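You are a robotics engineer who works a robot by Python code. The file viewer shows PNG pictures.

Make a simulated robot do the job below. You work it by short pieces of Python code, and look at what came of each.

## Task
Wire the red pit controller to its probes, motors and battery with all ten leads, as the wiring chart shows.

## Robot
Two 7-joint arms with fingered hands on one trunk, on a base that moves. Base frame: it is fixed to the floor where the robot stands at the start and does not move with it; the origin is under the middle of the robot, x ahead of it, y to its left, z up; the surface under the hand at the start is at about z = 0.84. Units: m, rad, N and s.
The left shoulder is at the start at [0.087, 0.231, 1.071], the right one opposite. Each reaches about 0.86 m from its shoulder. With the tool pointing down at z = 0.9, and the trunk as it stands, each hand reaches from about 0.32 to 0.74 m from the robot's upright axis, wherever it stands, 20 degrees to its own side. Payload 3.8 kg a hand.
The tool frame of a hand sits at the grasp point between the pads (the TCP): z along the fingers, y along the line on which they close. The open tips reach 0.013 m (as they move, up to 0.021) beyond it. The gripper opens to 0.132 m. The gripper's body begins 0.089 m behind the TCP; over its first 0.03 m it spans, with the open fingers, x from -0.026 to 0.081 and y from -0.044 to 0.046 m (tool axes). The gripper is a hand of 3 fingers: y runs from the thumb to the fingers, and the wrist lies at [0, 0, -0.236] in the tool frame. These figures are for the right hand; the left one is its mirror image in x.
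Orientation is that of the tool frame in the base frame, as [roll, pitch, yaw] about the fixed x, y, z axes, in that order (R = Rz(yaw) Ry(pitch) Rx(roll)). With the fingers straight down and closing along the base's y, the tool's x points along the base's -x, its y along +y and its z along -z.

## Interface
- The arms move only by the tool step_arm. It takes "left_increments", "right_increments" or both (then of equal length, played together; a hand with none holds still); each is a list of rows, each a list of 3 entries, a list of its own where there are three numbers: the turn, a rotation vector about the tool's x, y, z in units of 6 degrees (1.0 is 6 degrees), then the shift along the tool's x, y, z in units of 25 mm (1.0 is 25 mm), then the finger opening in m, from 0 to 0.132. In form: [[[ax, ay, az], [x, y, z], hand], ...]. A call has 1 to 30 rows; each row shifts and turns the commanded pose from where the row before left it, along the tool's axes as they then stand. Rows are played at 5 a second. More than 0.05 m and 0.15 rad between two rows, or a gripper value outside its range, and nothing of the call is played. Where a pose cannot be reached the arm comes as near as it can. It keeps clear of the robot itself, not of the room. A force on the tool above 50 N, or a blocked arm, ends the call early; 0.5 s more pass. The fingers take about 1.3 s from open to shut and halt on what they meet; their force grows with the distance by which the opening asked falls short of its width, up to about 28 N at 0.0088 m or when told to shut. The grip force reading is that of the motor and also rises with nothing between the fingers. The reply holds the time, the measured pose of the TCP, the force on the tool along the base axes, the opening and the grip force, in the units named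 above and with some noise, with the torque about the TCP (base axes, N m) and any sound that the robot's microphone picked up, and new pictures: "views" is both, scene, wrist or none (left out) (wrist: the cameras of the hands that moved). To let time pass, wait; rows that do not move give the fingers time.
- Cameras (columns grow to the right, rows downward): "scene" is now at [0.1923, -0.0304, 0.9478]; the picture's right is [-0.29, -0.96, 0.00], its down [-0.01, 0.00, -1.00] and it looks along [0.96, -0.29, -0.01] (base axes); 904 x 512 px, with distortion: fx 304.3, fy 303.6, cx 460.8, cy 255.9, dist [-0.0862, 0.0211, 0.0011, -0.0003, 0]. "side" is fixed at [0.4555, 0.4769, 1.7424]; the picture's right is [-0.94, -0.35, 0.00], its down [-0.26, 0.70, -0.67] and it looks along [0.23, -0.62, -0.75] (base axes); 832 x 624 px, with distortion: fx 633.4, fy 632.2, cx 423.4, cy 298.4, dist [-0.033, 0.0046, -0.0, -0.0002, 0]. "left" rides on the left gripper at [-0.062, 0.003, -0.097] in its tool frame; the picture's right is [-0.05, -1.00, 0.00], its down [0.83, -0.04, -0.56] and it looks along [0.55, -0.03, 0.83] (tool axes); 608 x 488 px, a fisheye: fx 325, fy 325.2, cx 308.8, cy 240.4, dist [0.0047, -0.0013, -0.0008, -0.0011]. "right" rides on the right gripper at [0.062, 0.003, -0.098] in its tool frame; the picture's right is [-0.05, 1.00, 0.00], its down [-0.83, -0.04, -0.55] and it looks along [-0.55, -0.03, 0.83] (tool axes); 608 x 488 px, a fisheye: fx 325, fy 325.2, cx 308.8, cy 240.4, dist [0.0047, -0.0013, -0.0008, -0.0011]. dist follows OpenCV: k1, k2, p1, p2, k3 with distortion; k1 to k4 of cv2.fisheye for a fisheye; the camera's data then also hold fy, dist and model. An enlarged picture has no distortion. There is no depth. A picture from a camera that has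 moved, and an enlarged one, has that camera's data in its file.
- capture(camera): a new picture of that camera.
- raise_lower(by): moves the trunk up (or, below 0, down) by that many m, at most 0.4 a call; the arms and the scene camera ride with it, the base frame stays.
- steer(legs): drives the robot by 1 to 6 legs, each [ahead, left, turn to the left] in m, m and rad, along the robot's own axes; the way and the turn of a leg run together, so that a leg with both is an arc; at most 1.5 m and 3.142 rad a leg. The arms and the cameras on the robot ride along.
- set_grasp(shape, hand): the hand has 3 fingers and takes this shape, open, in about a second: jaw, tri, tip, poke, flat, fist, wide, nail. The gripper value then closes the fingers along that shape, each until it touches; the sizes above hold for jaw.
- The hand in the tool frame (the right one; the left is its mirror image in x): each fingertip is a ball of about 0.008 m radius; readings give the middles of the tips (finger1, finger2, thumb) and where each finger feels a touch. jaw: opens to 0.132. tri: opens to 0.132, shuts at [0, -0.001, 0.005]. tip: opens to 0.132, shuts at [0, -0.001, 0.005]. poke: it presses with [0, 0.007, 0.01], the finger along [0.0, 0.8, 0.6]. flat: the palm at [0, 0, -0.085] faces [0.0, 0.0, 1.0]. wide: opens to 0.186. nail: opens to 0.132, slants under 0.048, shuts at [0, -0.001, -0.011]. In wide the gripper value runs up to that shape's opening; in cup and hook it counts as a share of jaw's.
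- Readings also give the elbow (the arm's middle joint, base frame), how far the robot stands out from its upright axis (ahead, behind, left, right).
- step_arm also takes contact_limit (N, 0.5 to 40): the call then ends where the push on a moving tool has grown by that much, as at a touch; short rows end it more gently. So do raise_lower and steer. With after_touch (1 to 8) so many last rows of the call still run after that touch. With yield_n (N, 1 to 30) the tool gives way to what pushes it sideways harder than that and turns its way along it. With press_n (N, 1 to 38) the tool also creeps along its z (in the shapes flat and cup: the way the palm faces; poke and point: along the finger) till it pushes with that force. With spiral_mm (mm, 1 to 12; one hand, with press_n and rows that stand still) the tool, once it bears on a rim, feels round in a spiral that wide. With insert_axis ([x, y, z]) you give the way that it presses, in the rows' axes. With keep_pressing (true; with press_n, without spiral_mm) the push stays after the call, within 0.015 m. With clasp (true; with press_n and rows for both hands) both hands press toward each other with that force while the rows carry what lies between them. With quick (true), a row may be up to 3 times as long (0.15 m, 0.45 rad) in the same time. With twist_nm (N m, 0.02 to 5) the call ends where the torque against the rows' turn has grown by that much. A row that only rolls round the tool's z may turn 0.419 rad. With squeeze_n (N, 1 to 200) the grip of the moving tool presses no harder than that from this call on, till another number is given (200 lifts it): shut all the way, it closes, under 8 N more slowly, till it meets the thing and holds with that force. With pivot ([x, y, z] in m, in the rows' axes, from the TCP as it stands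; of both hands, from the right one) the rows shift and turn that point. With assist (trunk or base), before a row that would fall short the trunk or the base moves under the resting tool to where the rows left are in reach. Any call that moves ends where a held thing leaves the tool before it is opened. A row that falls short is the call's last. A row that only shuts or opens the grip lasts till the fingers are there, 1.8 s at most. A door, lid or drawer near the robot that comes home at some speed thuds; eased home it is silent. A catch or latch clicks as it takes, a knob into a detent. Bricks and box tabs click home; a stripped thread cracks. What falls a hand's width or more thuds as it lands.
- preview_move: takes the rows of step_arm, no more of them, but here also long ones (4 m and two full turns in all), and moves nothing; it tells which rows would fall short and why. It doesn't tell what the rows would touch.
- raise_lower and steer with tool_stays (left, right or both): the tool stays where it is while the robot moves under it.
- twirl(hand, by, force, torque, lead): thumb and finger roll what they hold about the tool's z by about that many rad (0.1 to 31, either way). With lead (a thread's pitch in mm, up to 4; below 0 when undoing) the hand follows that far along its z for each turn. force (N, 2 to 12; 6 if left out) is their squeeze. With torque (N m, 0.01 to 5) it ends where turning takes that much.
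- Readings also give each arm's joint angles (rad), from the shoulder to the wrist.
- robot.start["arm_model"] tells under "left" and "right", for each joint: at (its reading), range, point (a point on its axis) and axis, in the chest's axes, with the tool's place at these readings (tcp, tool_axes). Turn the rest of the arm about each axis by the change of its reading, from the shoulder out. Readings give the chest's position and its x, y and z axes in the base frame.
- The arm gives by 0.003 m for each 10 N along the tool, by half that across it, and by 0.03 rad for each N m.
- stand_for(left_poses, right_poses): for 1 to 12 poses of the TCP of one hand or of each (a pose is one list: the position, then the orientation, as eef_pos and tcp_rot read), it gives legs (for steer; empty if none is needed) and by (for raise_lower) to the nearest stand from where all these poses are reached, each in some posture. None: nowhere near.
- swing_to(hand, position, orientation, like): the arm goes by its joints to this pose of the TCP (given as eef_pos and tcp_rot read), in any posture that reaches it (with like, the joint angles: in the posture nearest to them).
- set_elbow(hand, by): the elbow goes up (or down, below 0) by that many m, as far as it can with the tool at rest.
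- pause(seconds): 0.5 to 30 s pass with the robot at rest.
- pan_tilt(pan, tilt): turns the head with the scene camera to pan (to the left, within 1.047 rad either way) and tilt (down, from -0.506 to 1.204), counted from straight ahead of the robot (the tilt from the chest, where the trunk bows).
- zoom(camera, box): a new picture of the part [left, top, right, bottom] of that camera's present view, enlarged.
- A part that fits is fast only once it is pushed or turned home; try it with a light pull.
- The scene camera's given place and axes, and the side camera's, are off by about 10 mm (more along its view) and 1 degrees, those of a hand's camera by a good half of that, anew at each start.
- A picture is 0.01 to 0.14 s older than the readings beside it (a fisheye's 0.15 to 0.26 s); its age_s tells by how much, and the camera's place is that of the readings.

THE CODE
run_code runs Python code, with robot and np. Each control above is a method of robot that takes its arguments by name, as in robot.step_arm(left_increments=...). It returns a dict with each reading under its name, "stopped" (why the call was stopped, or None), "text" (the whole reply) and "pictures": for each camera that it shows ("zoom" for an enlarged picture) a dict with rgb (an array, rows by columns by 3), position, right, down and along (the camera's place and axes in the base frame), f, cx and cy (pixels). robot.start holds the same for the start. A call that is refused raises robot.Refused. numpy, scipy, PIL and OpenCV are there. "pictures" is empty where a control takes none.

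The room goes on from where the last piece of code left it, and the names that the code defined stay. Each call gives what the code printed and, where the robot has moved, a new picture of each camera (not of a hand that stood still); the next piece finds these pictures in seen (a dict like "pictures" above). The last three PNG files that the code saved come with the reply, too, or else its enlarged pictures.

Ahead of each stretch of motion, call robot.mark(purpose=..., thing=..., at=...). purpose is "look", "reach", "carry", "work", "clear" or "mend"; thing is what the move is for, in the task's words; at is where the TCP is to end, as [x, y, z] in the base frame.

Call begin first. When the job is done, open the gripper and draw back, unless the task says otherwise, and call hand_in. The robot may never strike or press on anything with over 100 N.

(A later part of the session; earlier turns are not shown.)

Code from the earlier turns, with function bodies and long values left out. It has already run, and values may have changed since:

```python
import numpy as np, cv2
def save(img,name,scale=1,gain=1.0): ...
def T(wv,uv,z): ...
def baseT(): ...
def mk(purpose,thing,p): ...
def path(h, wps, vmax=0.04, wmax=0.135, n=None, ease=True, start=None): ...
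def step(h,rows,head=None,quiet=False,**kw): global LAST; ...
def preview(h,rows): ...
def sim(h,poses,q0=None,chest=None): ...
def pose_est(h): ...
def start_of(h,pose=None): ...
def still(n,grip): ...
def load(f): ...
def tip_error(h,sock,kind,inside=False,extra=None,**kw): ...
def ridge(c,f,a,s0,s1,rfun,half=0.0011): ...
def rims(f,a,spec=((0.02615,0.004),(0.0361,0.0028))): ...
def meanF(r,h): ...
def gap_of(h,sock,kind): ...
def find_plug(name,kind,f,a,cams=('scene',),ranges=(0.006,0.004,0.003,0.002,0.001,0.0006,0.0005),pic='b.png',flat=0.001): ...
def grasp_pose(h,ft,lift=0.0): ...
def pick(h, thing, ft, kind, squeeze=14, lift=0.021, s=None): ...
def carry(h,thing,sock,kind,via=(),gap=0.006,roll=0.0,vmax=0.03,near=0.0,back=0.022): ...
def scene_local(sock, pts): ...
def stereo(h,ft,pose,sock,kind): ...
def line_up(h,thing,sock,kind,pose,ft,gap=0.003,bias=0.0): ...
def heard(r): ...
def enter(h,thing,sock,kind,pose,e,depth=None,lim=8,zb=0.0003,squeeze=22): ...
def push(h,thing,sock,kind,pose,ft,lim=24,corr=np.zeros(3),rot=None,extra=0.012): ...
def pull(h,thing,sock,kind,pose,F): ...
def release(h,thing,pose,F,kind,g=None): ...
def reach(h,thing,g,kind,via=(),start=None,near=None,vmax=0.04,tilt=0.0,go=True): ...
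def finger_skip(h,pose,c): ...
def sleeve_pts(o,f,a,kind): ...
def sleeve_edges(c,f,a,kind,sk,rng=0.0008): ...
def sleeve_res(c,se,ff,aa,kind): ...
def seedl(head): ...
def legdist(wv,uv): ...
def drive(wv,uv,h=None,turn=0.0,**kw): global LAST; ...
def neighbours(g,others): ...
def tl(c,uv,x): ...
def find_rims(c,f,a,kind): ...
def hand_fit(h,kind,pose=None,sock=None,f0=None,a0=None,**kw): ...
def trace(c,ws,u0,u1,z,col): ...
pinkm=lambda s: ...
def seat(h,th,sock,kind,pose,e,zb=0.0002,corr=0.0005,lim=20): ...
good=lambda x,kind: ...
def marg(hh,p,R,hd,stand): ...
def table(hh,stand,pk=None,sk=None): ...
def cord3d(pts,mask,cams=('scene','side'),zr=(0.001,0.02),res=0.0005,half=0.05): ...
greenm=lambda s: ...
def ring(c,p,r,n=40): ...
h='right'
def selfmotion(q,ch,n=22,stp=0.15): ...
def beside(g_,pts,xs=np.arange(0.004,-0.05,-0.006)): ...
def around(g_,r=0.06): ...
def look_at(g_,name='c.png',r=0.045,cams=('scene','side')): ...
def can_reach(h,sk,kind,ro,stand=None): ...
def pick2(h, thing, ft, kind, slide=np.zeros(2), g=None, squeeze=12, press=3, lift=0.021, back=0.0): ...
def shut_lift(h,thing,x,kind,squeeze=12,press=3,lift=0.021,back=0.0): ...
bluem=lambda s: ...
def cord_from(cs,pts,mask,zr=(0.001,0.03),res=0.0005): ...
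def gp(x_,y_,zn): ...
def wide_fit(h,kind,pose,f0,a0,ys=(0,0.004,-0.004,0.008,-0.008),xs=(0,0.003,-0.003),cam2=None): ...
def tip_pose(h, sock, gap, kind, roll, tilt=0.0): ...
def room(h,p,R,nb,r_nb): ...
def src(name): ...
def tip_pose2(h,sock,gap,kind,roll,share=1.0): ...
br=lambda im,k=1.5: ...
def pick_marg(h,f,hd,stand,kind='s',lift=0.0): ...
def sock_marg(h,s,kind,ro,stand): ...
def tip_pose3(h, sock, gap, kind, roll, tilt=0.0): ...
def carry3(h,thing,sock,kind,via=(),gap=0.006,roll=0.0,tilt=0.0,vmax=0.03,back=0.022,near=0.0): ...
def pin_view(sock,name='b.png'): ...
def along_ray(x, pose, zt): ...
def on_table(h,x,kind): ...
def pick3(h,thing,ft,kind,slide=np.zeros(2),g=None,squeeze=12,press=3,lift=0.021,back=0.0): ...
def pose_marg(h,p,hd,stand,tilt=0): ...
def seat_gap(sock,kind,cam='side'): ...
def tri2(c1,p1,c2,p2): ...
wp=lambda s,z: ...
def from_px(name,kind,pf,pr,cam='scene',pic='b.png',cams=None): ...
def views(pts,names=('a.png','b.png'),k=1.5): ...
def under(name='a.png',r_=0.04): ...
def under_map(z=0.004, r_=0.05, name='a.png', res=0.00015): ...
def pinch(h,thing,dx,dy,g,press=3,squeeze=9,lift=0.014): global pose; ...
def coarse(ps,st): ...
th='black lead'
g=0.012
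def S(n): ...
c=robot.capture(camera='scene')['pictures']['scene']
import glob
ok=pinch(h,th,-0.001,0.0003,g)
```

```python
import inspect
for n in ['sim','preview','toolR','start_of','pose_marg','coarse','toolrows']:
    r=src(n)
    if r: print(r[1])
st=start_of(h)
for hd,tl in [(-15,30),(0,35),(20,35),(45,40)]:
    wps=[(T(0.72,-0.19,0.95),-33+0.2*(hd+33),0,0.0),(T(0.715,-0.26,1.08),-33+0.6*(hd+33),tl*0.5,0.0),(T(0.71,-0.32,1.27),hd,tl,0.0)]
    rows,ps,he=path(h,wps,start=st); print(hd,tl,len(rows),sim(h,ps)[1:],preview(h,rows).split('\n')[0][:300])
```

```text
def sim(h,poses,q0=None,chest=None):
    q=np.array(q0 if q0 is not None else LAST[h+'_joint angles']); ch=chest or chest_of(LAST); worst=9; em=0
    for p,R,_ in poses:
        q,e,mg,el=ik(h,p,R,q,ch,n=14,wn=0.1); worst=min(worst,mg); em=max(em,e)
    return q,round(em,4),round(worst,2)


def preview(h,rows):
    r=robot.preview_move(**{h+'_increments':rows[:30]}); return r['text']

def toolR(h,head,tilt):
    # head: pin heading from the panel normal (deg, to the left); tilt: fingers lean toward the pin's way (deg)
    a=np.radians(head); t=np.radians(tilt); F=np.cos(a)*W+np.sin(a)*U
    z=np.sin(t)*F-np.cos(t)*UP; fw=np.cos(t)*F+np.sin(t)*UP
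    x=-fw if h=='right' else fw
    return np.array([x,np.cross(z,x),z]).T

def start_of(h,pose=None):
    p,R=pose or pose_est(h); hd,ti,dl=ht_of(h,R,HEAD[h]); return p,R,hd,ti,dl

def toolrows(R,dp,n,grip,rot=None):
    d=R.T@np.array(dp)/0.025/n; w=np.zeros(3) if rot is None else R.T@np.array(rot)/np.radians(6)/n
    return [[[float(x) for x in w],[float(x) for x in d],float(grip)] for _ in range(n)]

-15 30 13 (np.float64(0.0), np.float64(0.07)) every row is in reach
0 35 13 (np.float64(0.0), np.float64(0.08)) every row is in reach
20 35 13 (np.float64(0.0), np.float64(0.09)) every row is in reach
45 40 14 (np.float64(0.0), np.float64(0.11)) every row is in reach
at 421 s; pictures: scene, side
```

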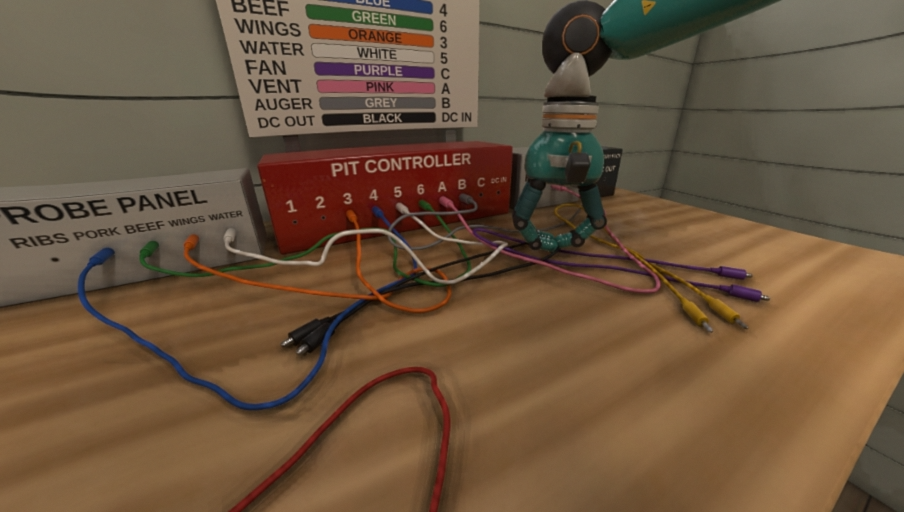

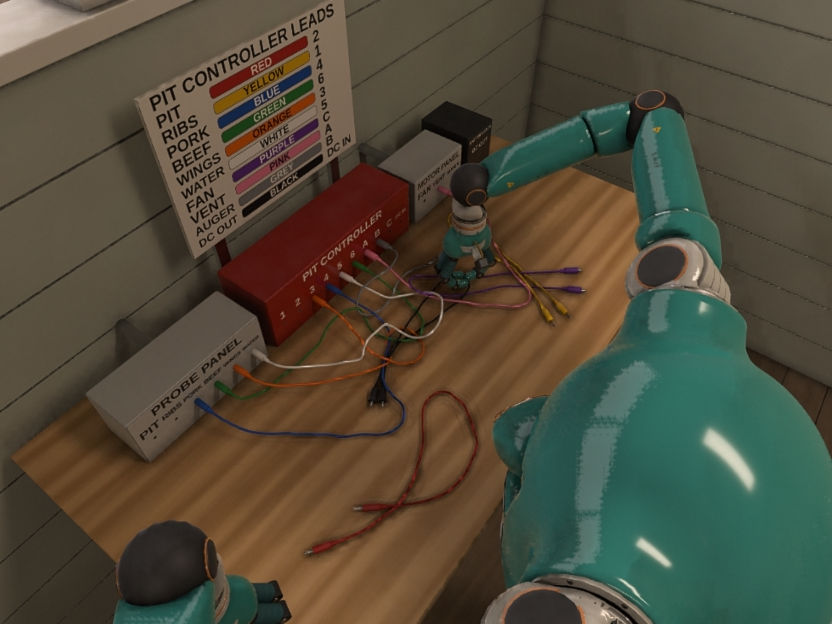

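```python
tg=T(0.718,-0.20,0.93); mk('work','black lead, drawing it out of the other cords',tg)
rows,ps,he=path(h,[(tg,-22,0,0.0)],start=st,vmax=0.025)
r=step(h,rows,head=he,contact_limit=3); pose=pose_est(h)
views([T(0.62,0.24,0.84),T(0.9,0.24,0.89),T(0.62,-0.25,0.84),T(0.9,-0.25,0.95)],k=1.4)
```

```text
t=425.5 right T=[ 0.7168 -0.2017  0.93  ] head -22.2 tilt 0.2 roll [-0.2  0.   0. ] F(w,u,z)=[ 0.6  0.7 -0.3] width 0.0000 gf 9.4 q=[ 1.24  1.88 -1.17  1.96 -1.37  1.27  2.52] stop=None
   > right joints allow a turn about the tool's z of: [0.349, -5.411]
   > stops so far: 1
at 425 s; pictures: scene, right, side, a.png, b.png
```

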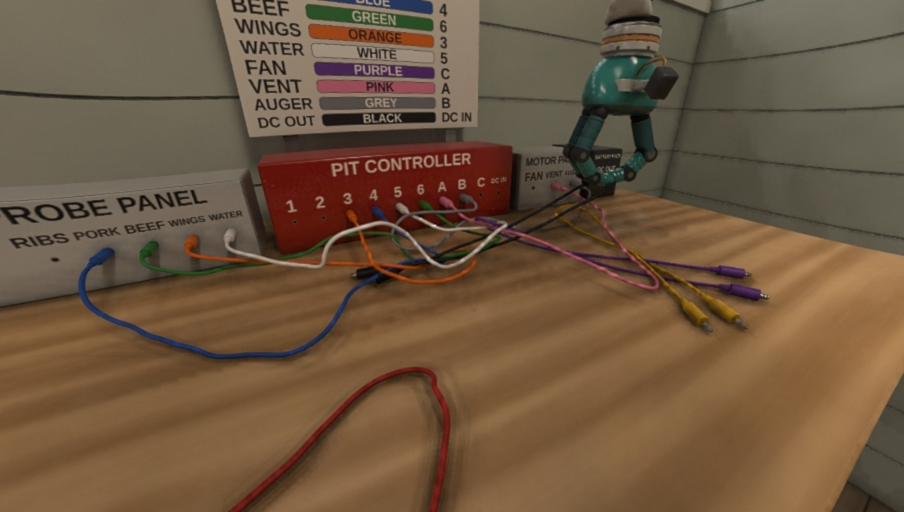

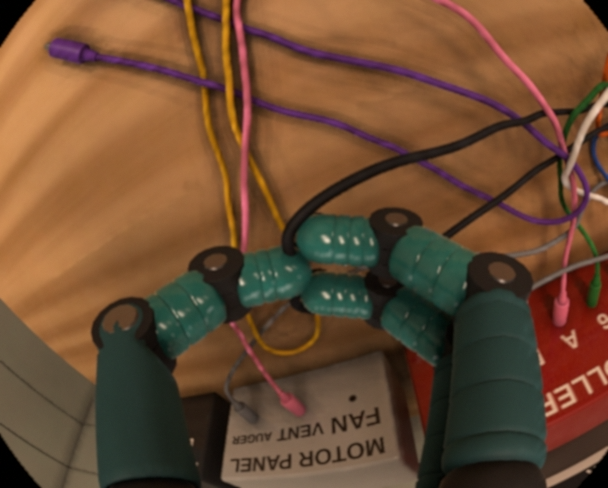

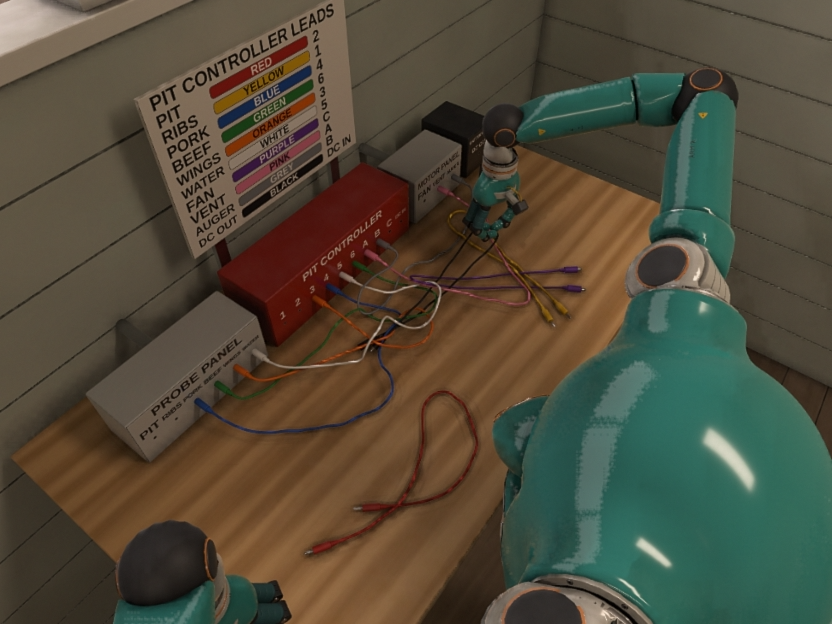

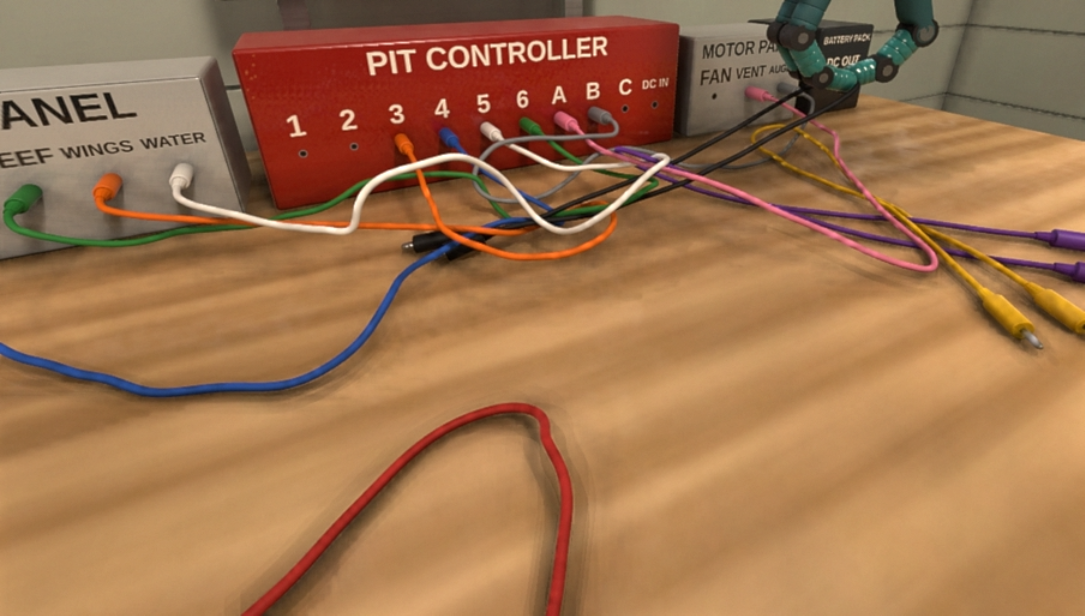

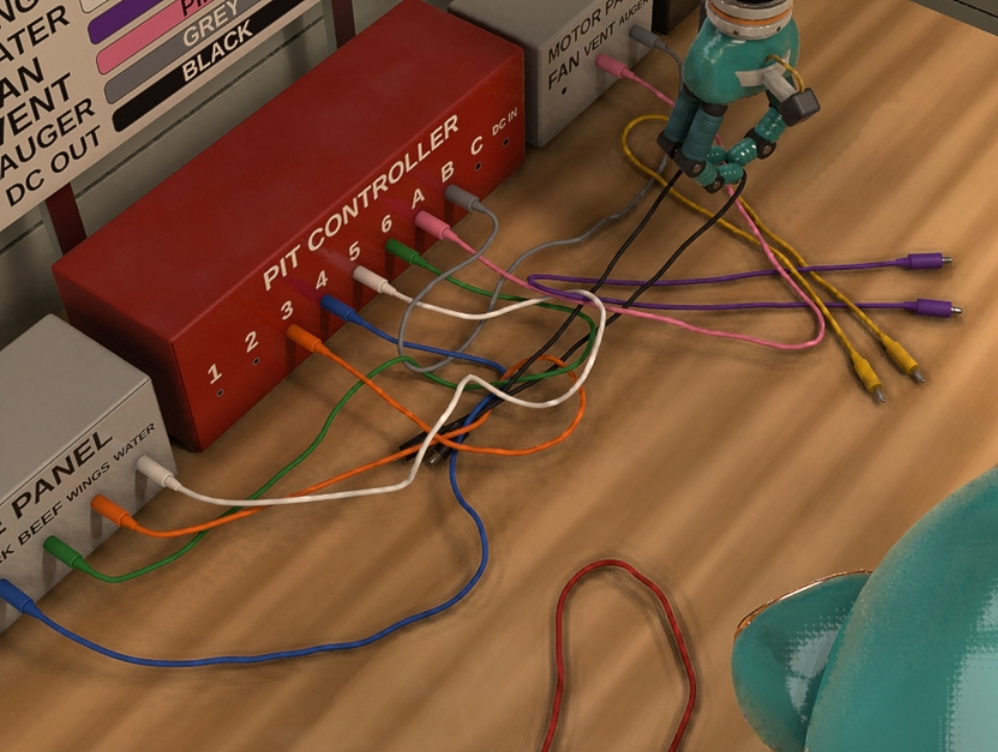

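```python
tg=T(0.712,-0.265,0.985); mk('work','black lead, drawing it out of the other cords',tg)
rows,ps,he=path(h,[(tg,-15,0,0.0)],start=start_of(h),vmax=0.025); print(sim(h,ps)[1:])
r=step(h,rows,head=he,contact_limit=2.5); pose=pose_est(h)
views([T(0.62,0.18,0.84),T(0.9,0.18,0.89),T(0.62,-0.2,0.84),T(0.9,-0.2,0.95)],k=1.4)
```

```text
(np.float64(0.0), np.float64(0.53))
t=429.3 right T=[ 0.7116 -0.2646  0.9851] head -15.1 tilt -0.1 roll [ 0.1 -0.   0. ] F(w,u,z)=[ 0.3  0.2 -0.5] width 0.0000 gf 8.8 q=[ 1.26  2.   -1.13  1.82 -1.24  1.38  2.16] stop=None
   > right joints allow a turn about the tool's z of: [0.698, -5.061]
   > stops so far: 1
at 430 s; pictures: scene, right, side, a.png, b.png
```

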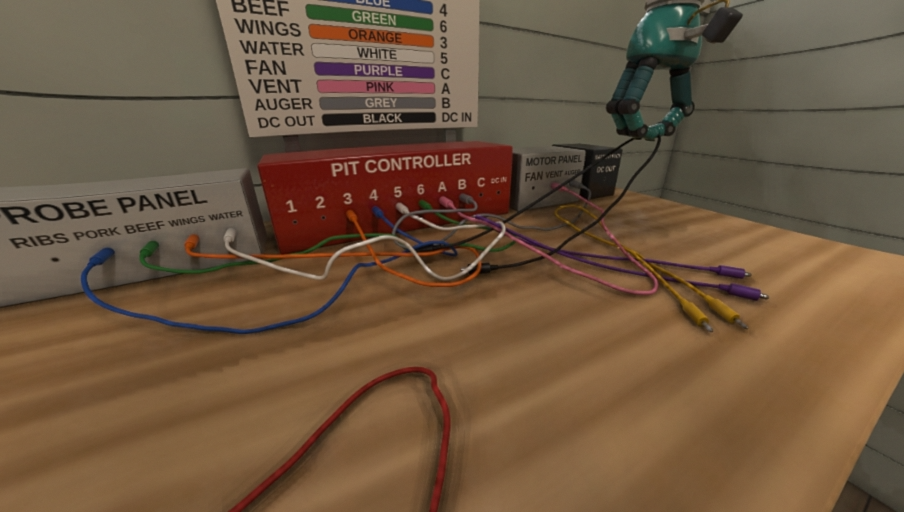

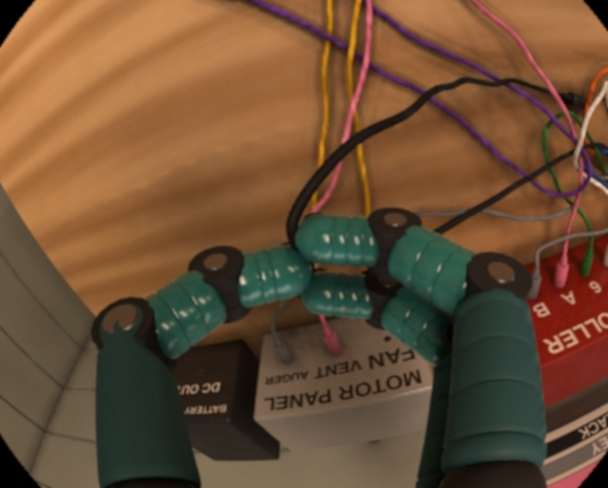

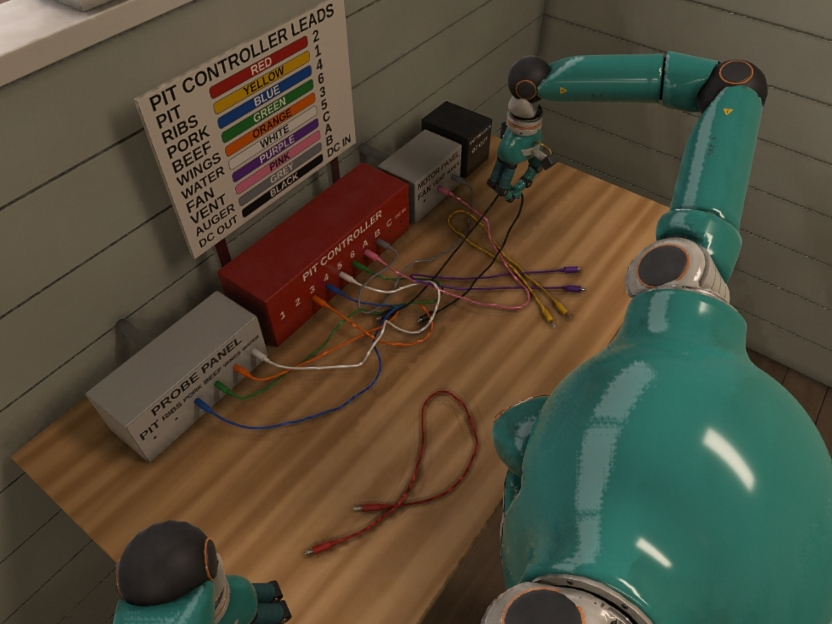

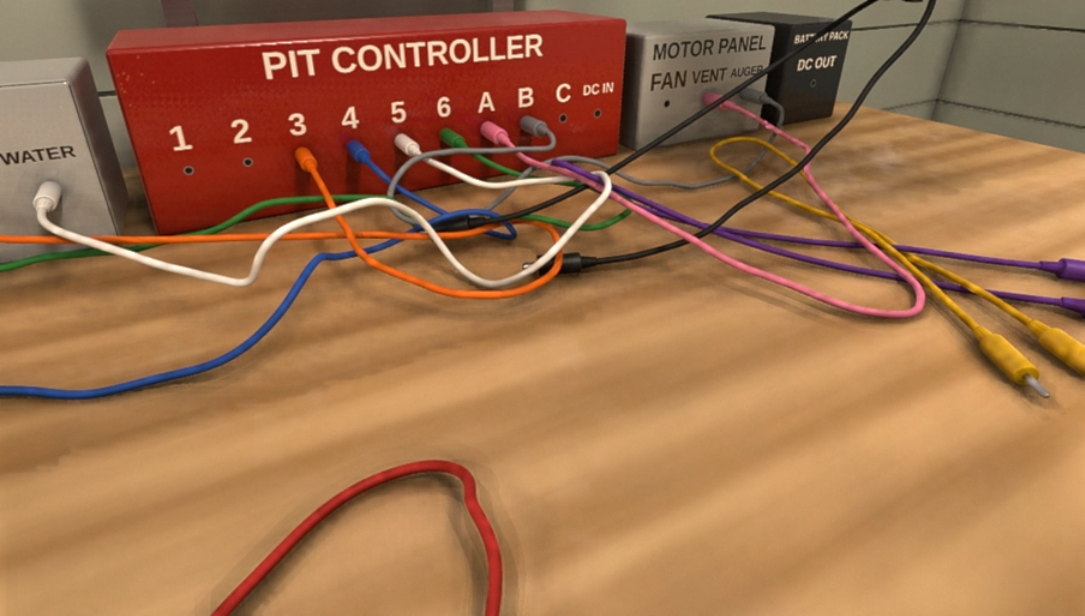

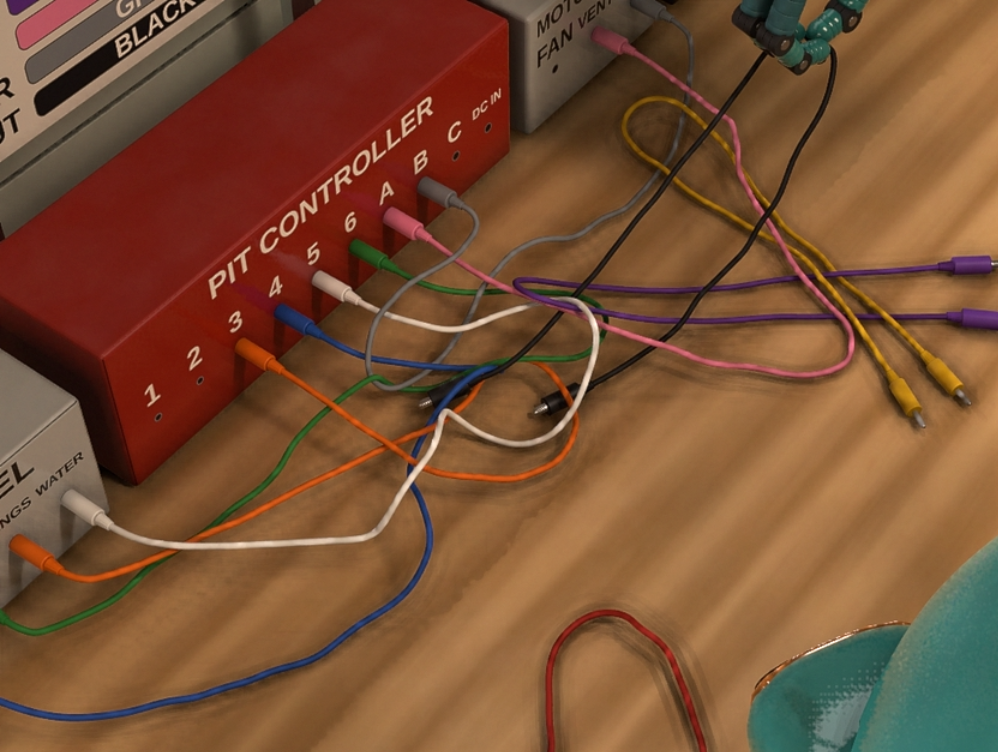

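```python
tg=T(0.70,-0.305,1.08); mk('work','black lead, drawing it out of the other cords',tg)
rows,ps,he=path(h,[(tg,-10,12,0.0)],start=start_of(h),vmax=0.025); print(sim(h,ps)[1:])
r=step(h,rows,head=he,contact_limit=2.5); pose=pose_est(h)
views([T(0.62,0.14,0.84),T(0.9,0.14,0.89),T(0.62,-0.25,0.84),T(0.8,-0.25,1.0)],k=1.4)
```

```text
(np.float64(0.0), np.float64(0.31))
t=434.2 right T=[ 0.6988 -0.3027  1.0795] head -9.8 tilt 12.0 roll [-0.1  0.   0. ] F(w,u,z)=[ 0.3 -1.2  0.2] width 0.0000 gf 9.2 q=[ 1.38  2.24 -1.11  1.85 -1.19  1.37  1.94] stop=None
   > right joints allow a turn about the tool's z of: [1.047, -4.887]
   > stops so far: 1
at 435 s; pictures: scene, right, side, a.png, b.png
```

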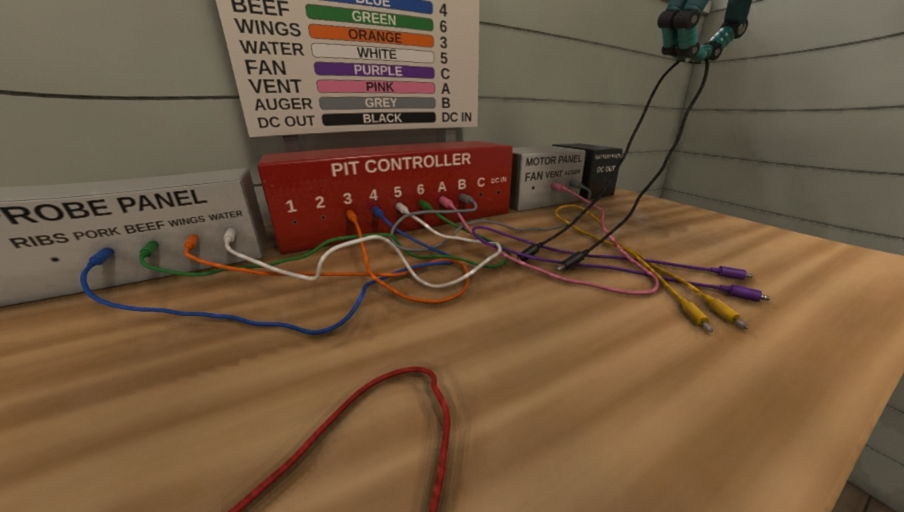

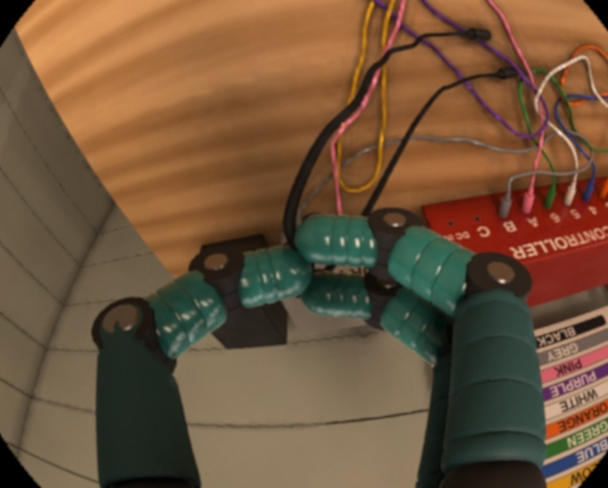

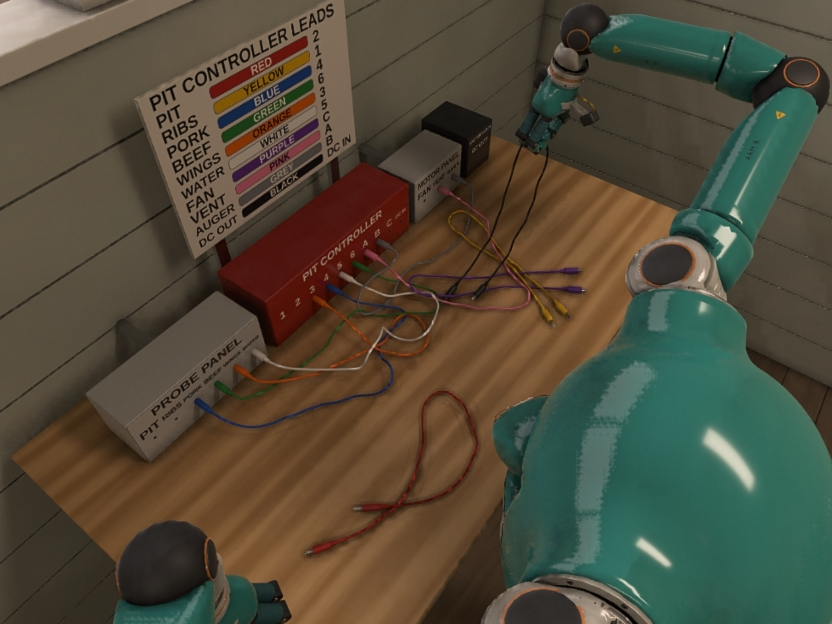

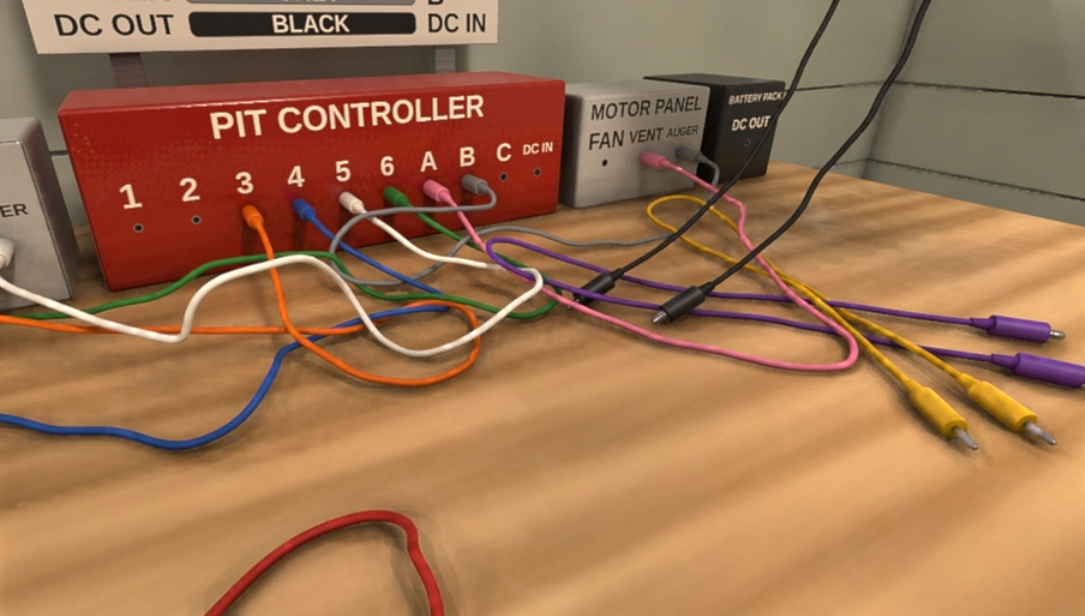

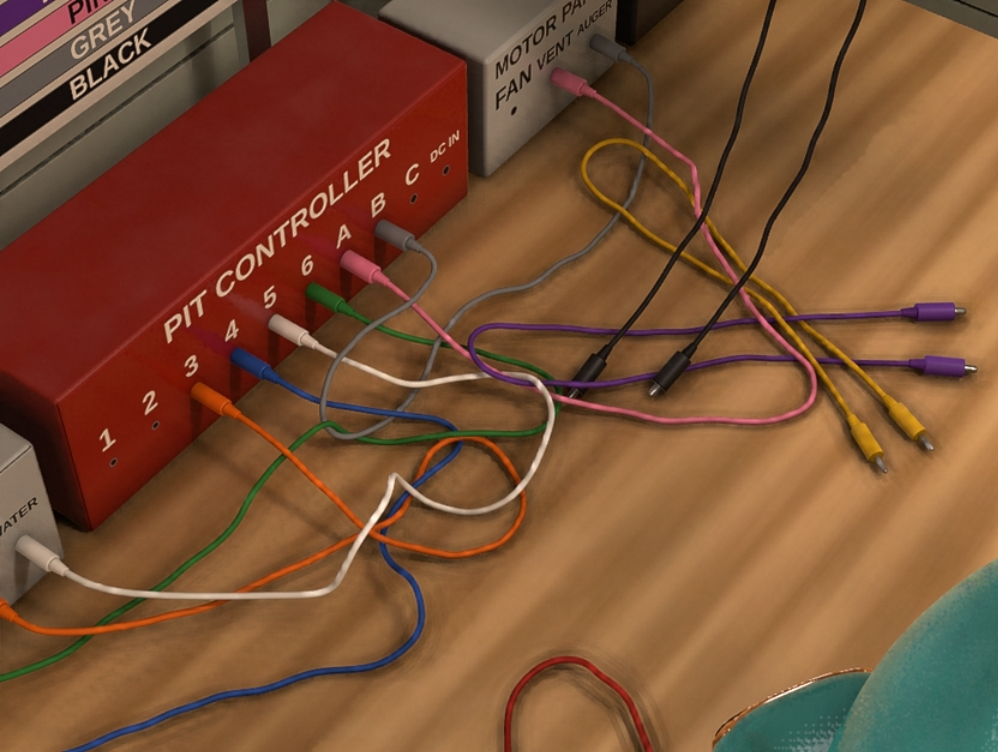

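```python
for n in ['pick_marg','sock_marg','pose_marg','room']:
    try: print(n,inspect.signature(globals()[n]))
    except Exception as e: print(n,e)
print(S5,S3,baseT())
for w,u in [(0.78,-0.45),(0.74,-0.42),(0.70,-0.45),(0.56,-0.45)]:
    print((w,u),[(hd,pick_marg('right',T(w,u,0.8465),hd,S5,'b'),pick_marg('right',T(w,u,0.8465),hd,(0.28,0.0,0),'b')) for hd in (-30,0,30,180)])
for s,rl in [('DCOUT',0),('DCIN',14),('C',14),('FAN',-4)]:
    print(s,[sock_marg('right',s,'b',rl,sd) for sd in (S5,(0.28,0.0,0),(0.28,0.1,0),(0.28,0.1,-10))])
for s,rl in [('1',-12.5),('2',-12.5),('RIBS',-10),('PIT',-10)]:
    print(s,[(sock_marg('right',s,'s',rl,sd),sock_marg('left',s,'s',rl,sd)) for sd in (S5,(0.28,0.0,0),(0.28,0.1,0))])
st=start_of(h)
for end in [(0.49,-0.45,90),(0.50,-0.42,80)]:
    wps=[(T(0.71,-0.23,1.20),5,25,0.0),(T(0.72,-0.28,1.27),30,35,0.0),(T(0.74,-0.44,1.24),end[2]-20,35,0.0)]
    rows,ps,he=path(h,wps,start=st); print(len(rows),sim(h,ps)[1:],preview(h,rows).split('\n')[0][:300])
```

```text
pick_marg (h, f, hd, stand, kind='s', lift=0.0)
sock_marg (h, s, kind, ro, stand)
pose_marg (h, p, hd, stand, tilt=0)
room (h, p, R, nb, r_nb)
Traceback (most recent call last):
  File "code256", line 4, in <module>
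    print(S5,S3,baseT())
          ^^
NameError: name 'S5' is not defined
at 435 s; pictures: none, as the robot has not moved
```

```python
S5=(0.27,0.194,9.4); S3=(0.263,0.317,24); print(baseT())
fm=lambda x: np.round(x,2).tolist() if not isinstance(x,tuple) else tuple(np.round(y,2).tolist() if y is not None else None for y in x)
for w,u in [(0.78,-0.45),(0.74,-0.42),(0.70,-0.45),(0.56,-0.45)]:
    print((w,u),[(hd,fm(pick_marg('right',T(w,u,0.8465),hd,S5,'b')),fm(pick_marg('right',T(w,u,0.8465),hd,(0.28,0.0,0),'b'))) for hd in (-30,0,30,180)])
for s,rl in [('DCOUT',0),('DCIN',14),('C',14),('FAN',-4)]:
    print(s,[fm(sock_marg('right',s,'b',rl,sd)) for sd in (S5,(0.28,0.0,0),(0.28,0.1,0),(0.28,0.1,-10))])
for s,rl in [('1',-12.5),('2',-12.5),('RIBS',-10),('PIT',-10)]:
    print(s,[(fm(sock_marg('right',s,'s',rl,sd)),fm(sock_marg('left',s,'s',rl,sd))) for sd in (S5,(0.28,0.0,0),(0.28,0.1,0))])
st=start_of(h)
for end in [(0.49,-0.45,90),(0.50,-0.42,80)]:
    wps=[(T(0.71,-0.23,1.20),5,25,0.0),(T(0.72,-0.28,1.27),30,35,0.0),(T(0.74,-0.44,1.24),end[2]-20,35,0.0)]
    rows,ps,he=path(h,wps,start=st); print(len(rows),sim(h,ps)[1:],preview(h,rows).split('\n')[0][:300])
```

```text
[0.2698 0.1949 9.3778]
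(0.78, -0.45) [(-30, 0.87, 0.61), (0, 0.86, 0.85), (30, 0.78, 0.84), (180, 0.49, 0.8)]
(0.74, -0.42) [(-30, 0.76, 0.45), (0, 0.77, 0.73), (30, 0.79, 0.76), (180, 0.89, 0.83)]
(0.7, -0.45) [(-30, 0.68, 0.5), (0, 0.68, 0.65), (30, 0.71, 0.69), (180, 0.82, 0.81)]
(0.56, -0.45) [(-30, 0.38, 0.22), (0, 0.39, 0.23), (30, 0.41, 0.27), (180, 0.46, 0.36)]
Traceback (most recent call last):
  File "code257", line 6, in <module>
    print(s,[fm(sock_marg('right',s,'b',rl,sd)) for sd in (S5,(0.28,0.0,0),(0.28,0.1,0),(0.28,0.1,-10))])
             ~~^^^^^^^^^^^^^^^^^^^^^^^^^^^^^^^^
  File "code257", line 2, in <lambda>
    fm=lambda x: np.round(x,2).tolist() if not isinstance(x,tuple) else tuple(np.round(y,2).tolist() if y is not None else None for y in x)
                 ~~~~~~~~^^^^^
TypeError: unsupported operand type(s) for *: 'NoneType' and 'float'
at 435 s; pictures: none, as the robot has not moved
```

```python
fm=lambda x: None if x is None else round(float(x),2)
for s,rl in [('DCOUT',0),('DCIN',14),('C',14),('FAN',-4)]:
    print(s,[fm(sock_marg('right',s,'b',rl,sd)) for sd in (S5,(0.28,0.0,0),(0.28,0.1,0),(0.28,0.1,-10))])
for s,rl in [('1',-12.5),('2',-12.5),('RIBS',-10),('PIT',-10)]:
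    print(s,[(fm(sock_marg('right',s,'s',rl,sd)),fm(sock_marg('left',s,'s',rl,sd))) for sd in (S5,(0.28,0.0,0),(0.28,0.1,0))])
st=start_of(h)
for end in [(0.49,-0.45,90),(0.50,-0.42,80)]:
    wps=[(T(0.71,-0.23,1.20),5,25,0.0),(T(0.72,-0.28,1.27),30,35,0.0),(T(0.74,-0.44,1.24),end[2]-20,35,0.0)]
    rows,ps,he=path(h,wps,start=st); print(len(rows),sim(h,ps)[1:],preview(h,rows).split('\n')[0][:300])
```

```text
DCOUT [None, 0.57, None, None]
DCIN [0.72, 0.77, 0.73, 0.49]
C [0.75, 0.78, 0.75, 0.56]
FAN [0.68, 0.64, 0.64, 0.47]
1 [(0.52, None), (None, 0.81), (None, 0.82)]
2 [(0.54, None), (None, 0.82), (None, 0.81)]
RIBS [(None, 0.45), (None, 0.64), (None, 0.73)]
PIT [(None, 0.4), (None, 0.36), (None, 0.7)]
14 (np.float64(0.1659), np.float64(0.02)) right hand would fall short: row 12, 13, 14 (row 12: joint 3, 6 at its end (1 is at the shoulder); short by 0.011 m and 0.035 rad; no clear posture reaches the last pose from here; it does with the base 0.0 m ahead and -0.2 to the left; with assist the robot looks for a place from which the rows are
13 (np.float64(0.1206), np.float64(0.02)) right hand would fall short: row 12, 13 (row 12: joint 6 at its end (1 is at the shoulder); short by 0.034 m and 0.087 rad; no clear posture reaches the last pose from here; it does with the base 0.0 m ahead and -0.2 to the left; it does with the tool turned by [-0.314, -0.297, -0.297] rad about the
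at 435 s; pictures: scene, side
```

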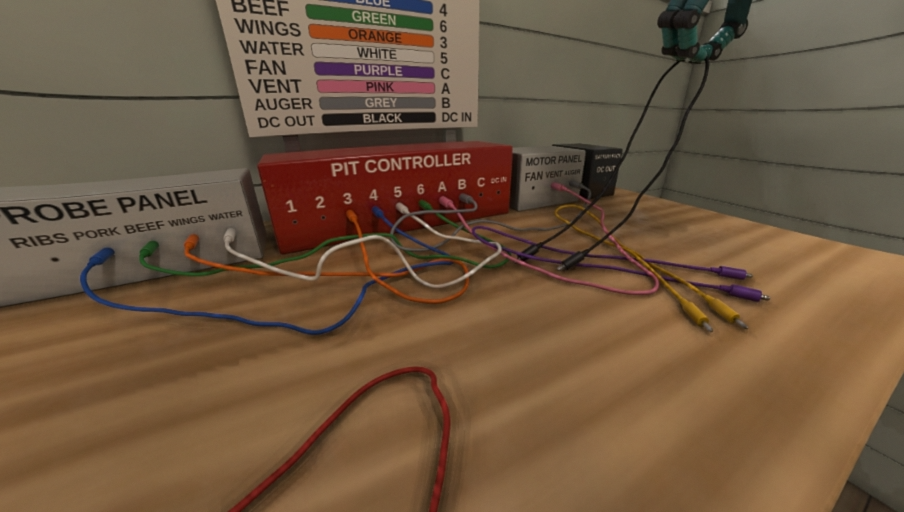

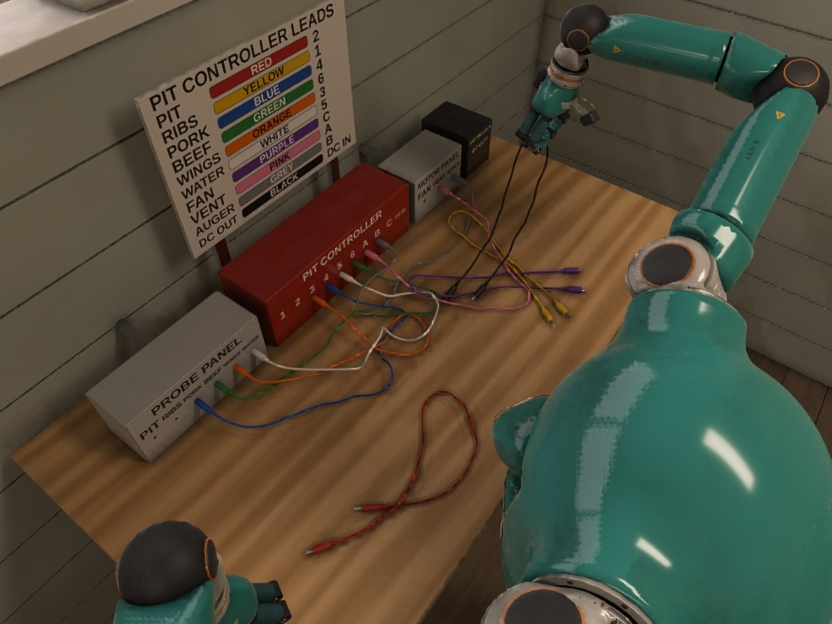

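```python
st=start_of(h); tg=T(0.74,-0.21,1.25)
wps=[(T(0.715,-0.255,1.16),3,22,0.0),(tg,25,34,0.0)]
rows,ps,he=path(h,wps,start=st,vmax=0.03); print(len(rows),sim(h,ps)[1:]); pv=preview(h,rows); print(pv.split('\n')[0][:300])
if pv.startswith('every'):
    mk('work','black lead, lifting it clear of the other cords',tg)
    r=step(h,rows+still(2,0),head=he); pose=pose_est(h)
    views([T(0.6,-0.05,0.84),T(0.85,-0.05,1.0),T(0.6,-0.33,0.84),T(0.8,-0.3,1.1)],k=1.4)
```

```text
8 (np.float64(0.0), np.float64(0.31))
every row is in reach
t=436.9 right T=[ 0.7423 -0.2093  1.251 ] head 25.2 tilt 33.9 roll [ 0.3  0.  -0.2] F(w,u,z)=[-0.6  0.1 -0.3] width 0.0000 gf 8.8 q=[ 1.63  2.12 -0.81  1.72 -1.05  1.5   1.51] stop=None
   > left_mean force: [0.16, -0.54, 0.25]
   > right_mean force: [0.48, 0.19, 0.14]
   > right joints allow a turn about the tool's z of: [1.92, -4.538]
   > stops so far: 1
at 438 s; pictures: scene, right, side, a.png, b.png
```

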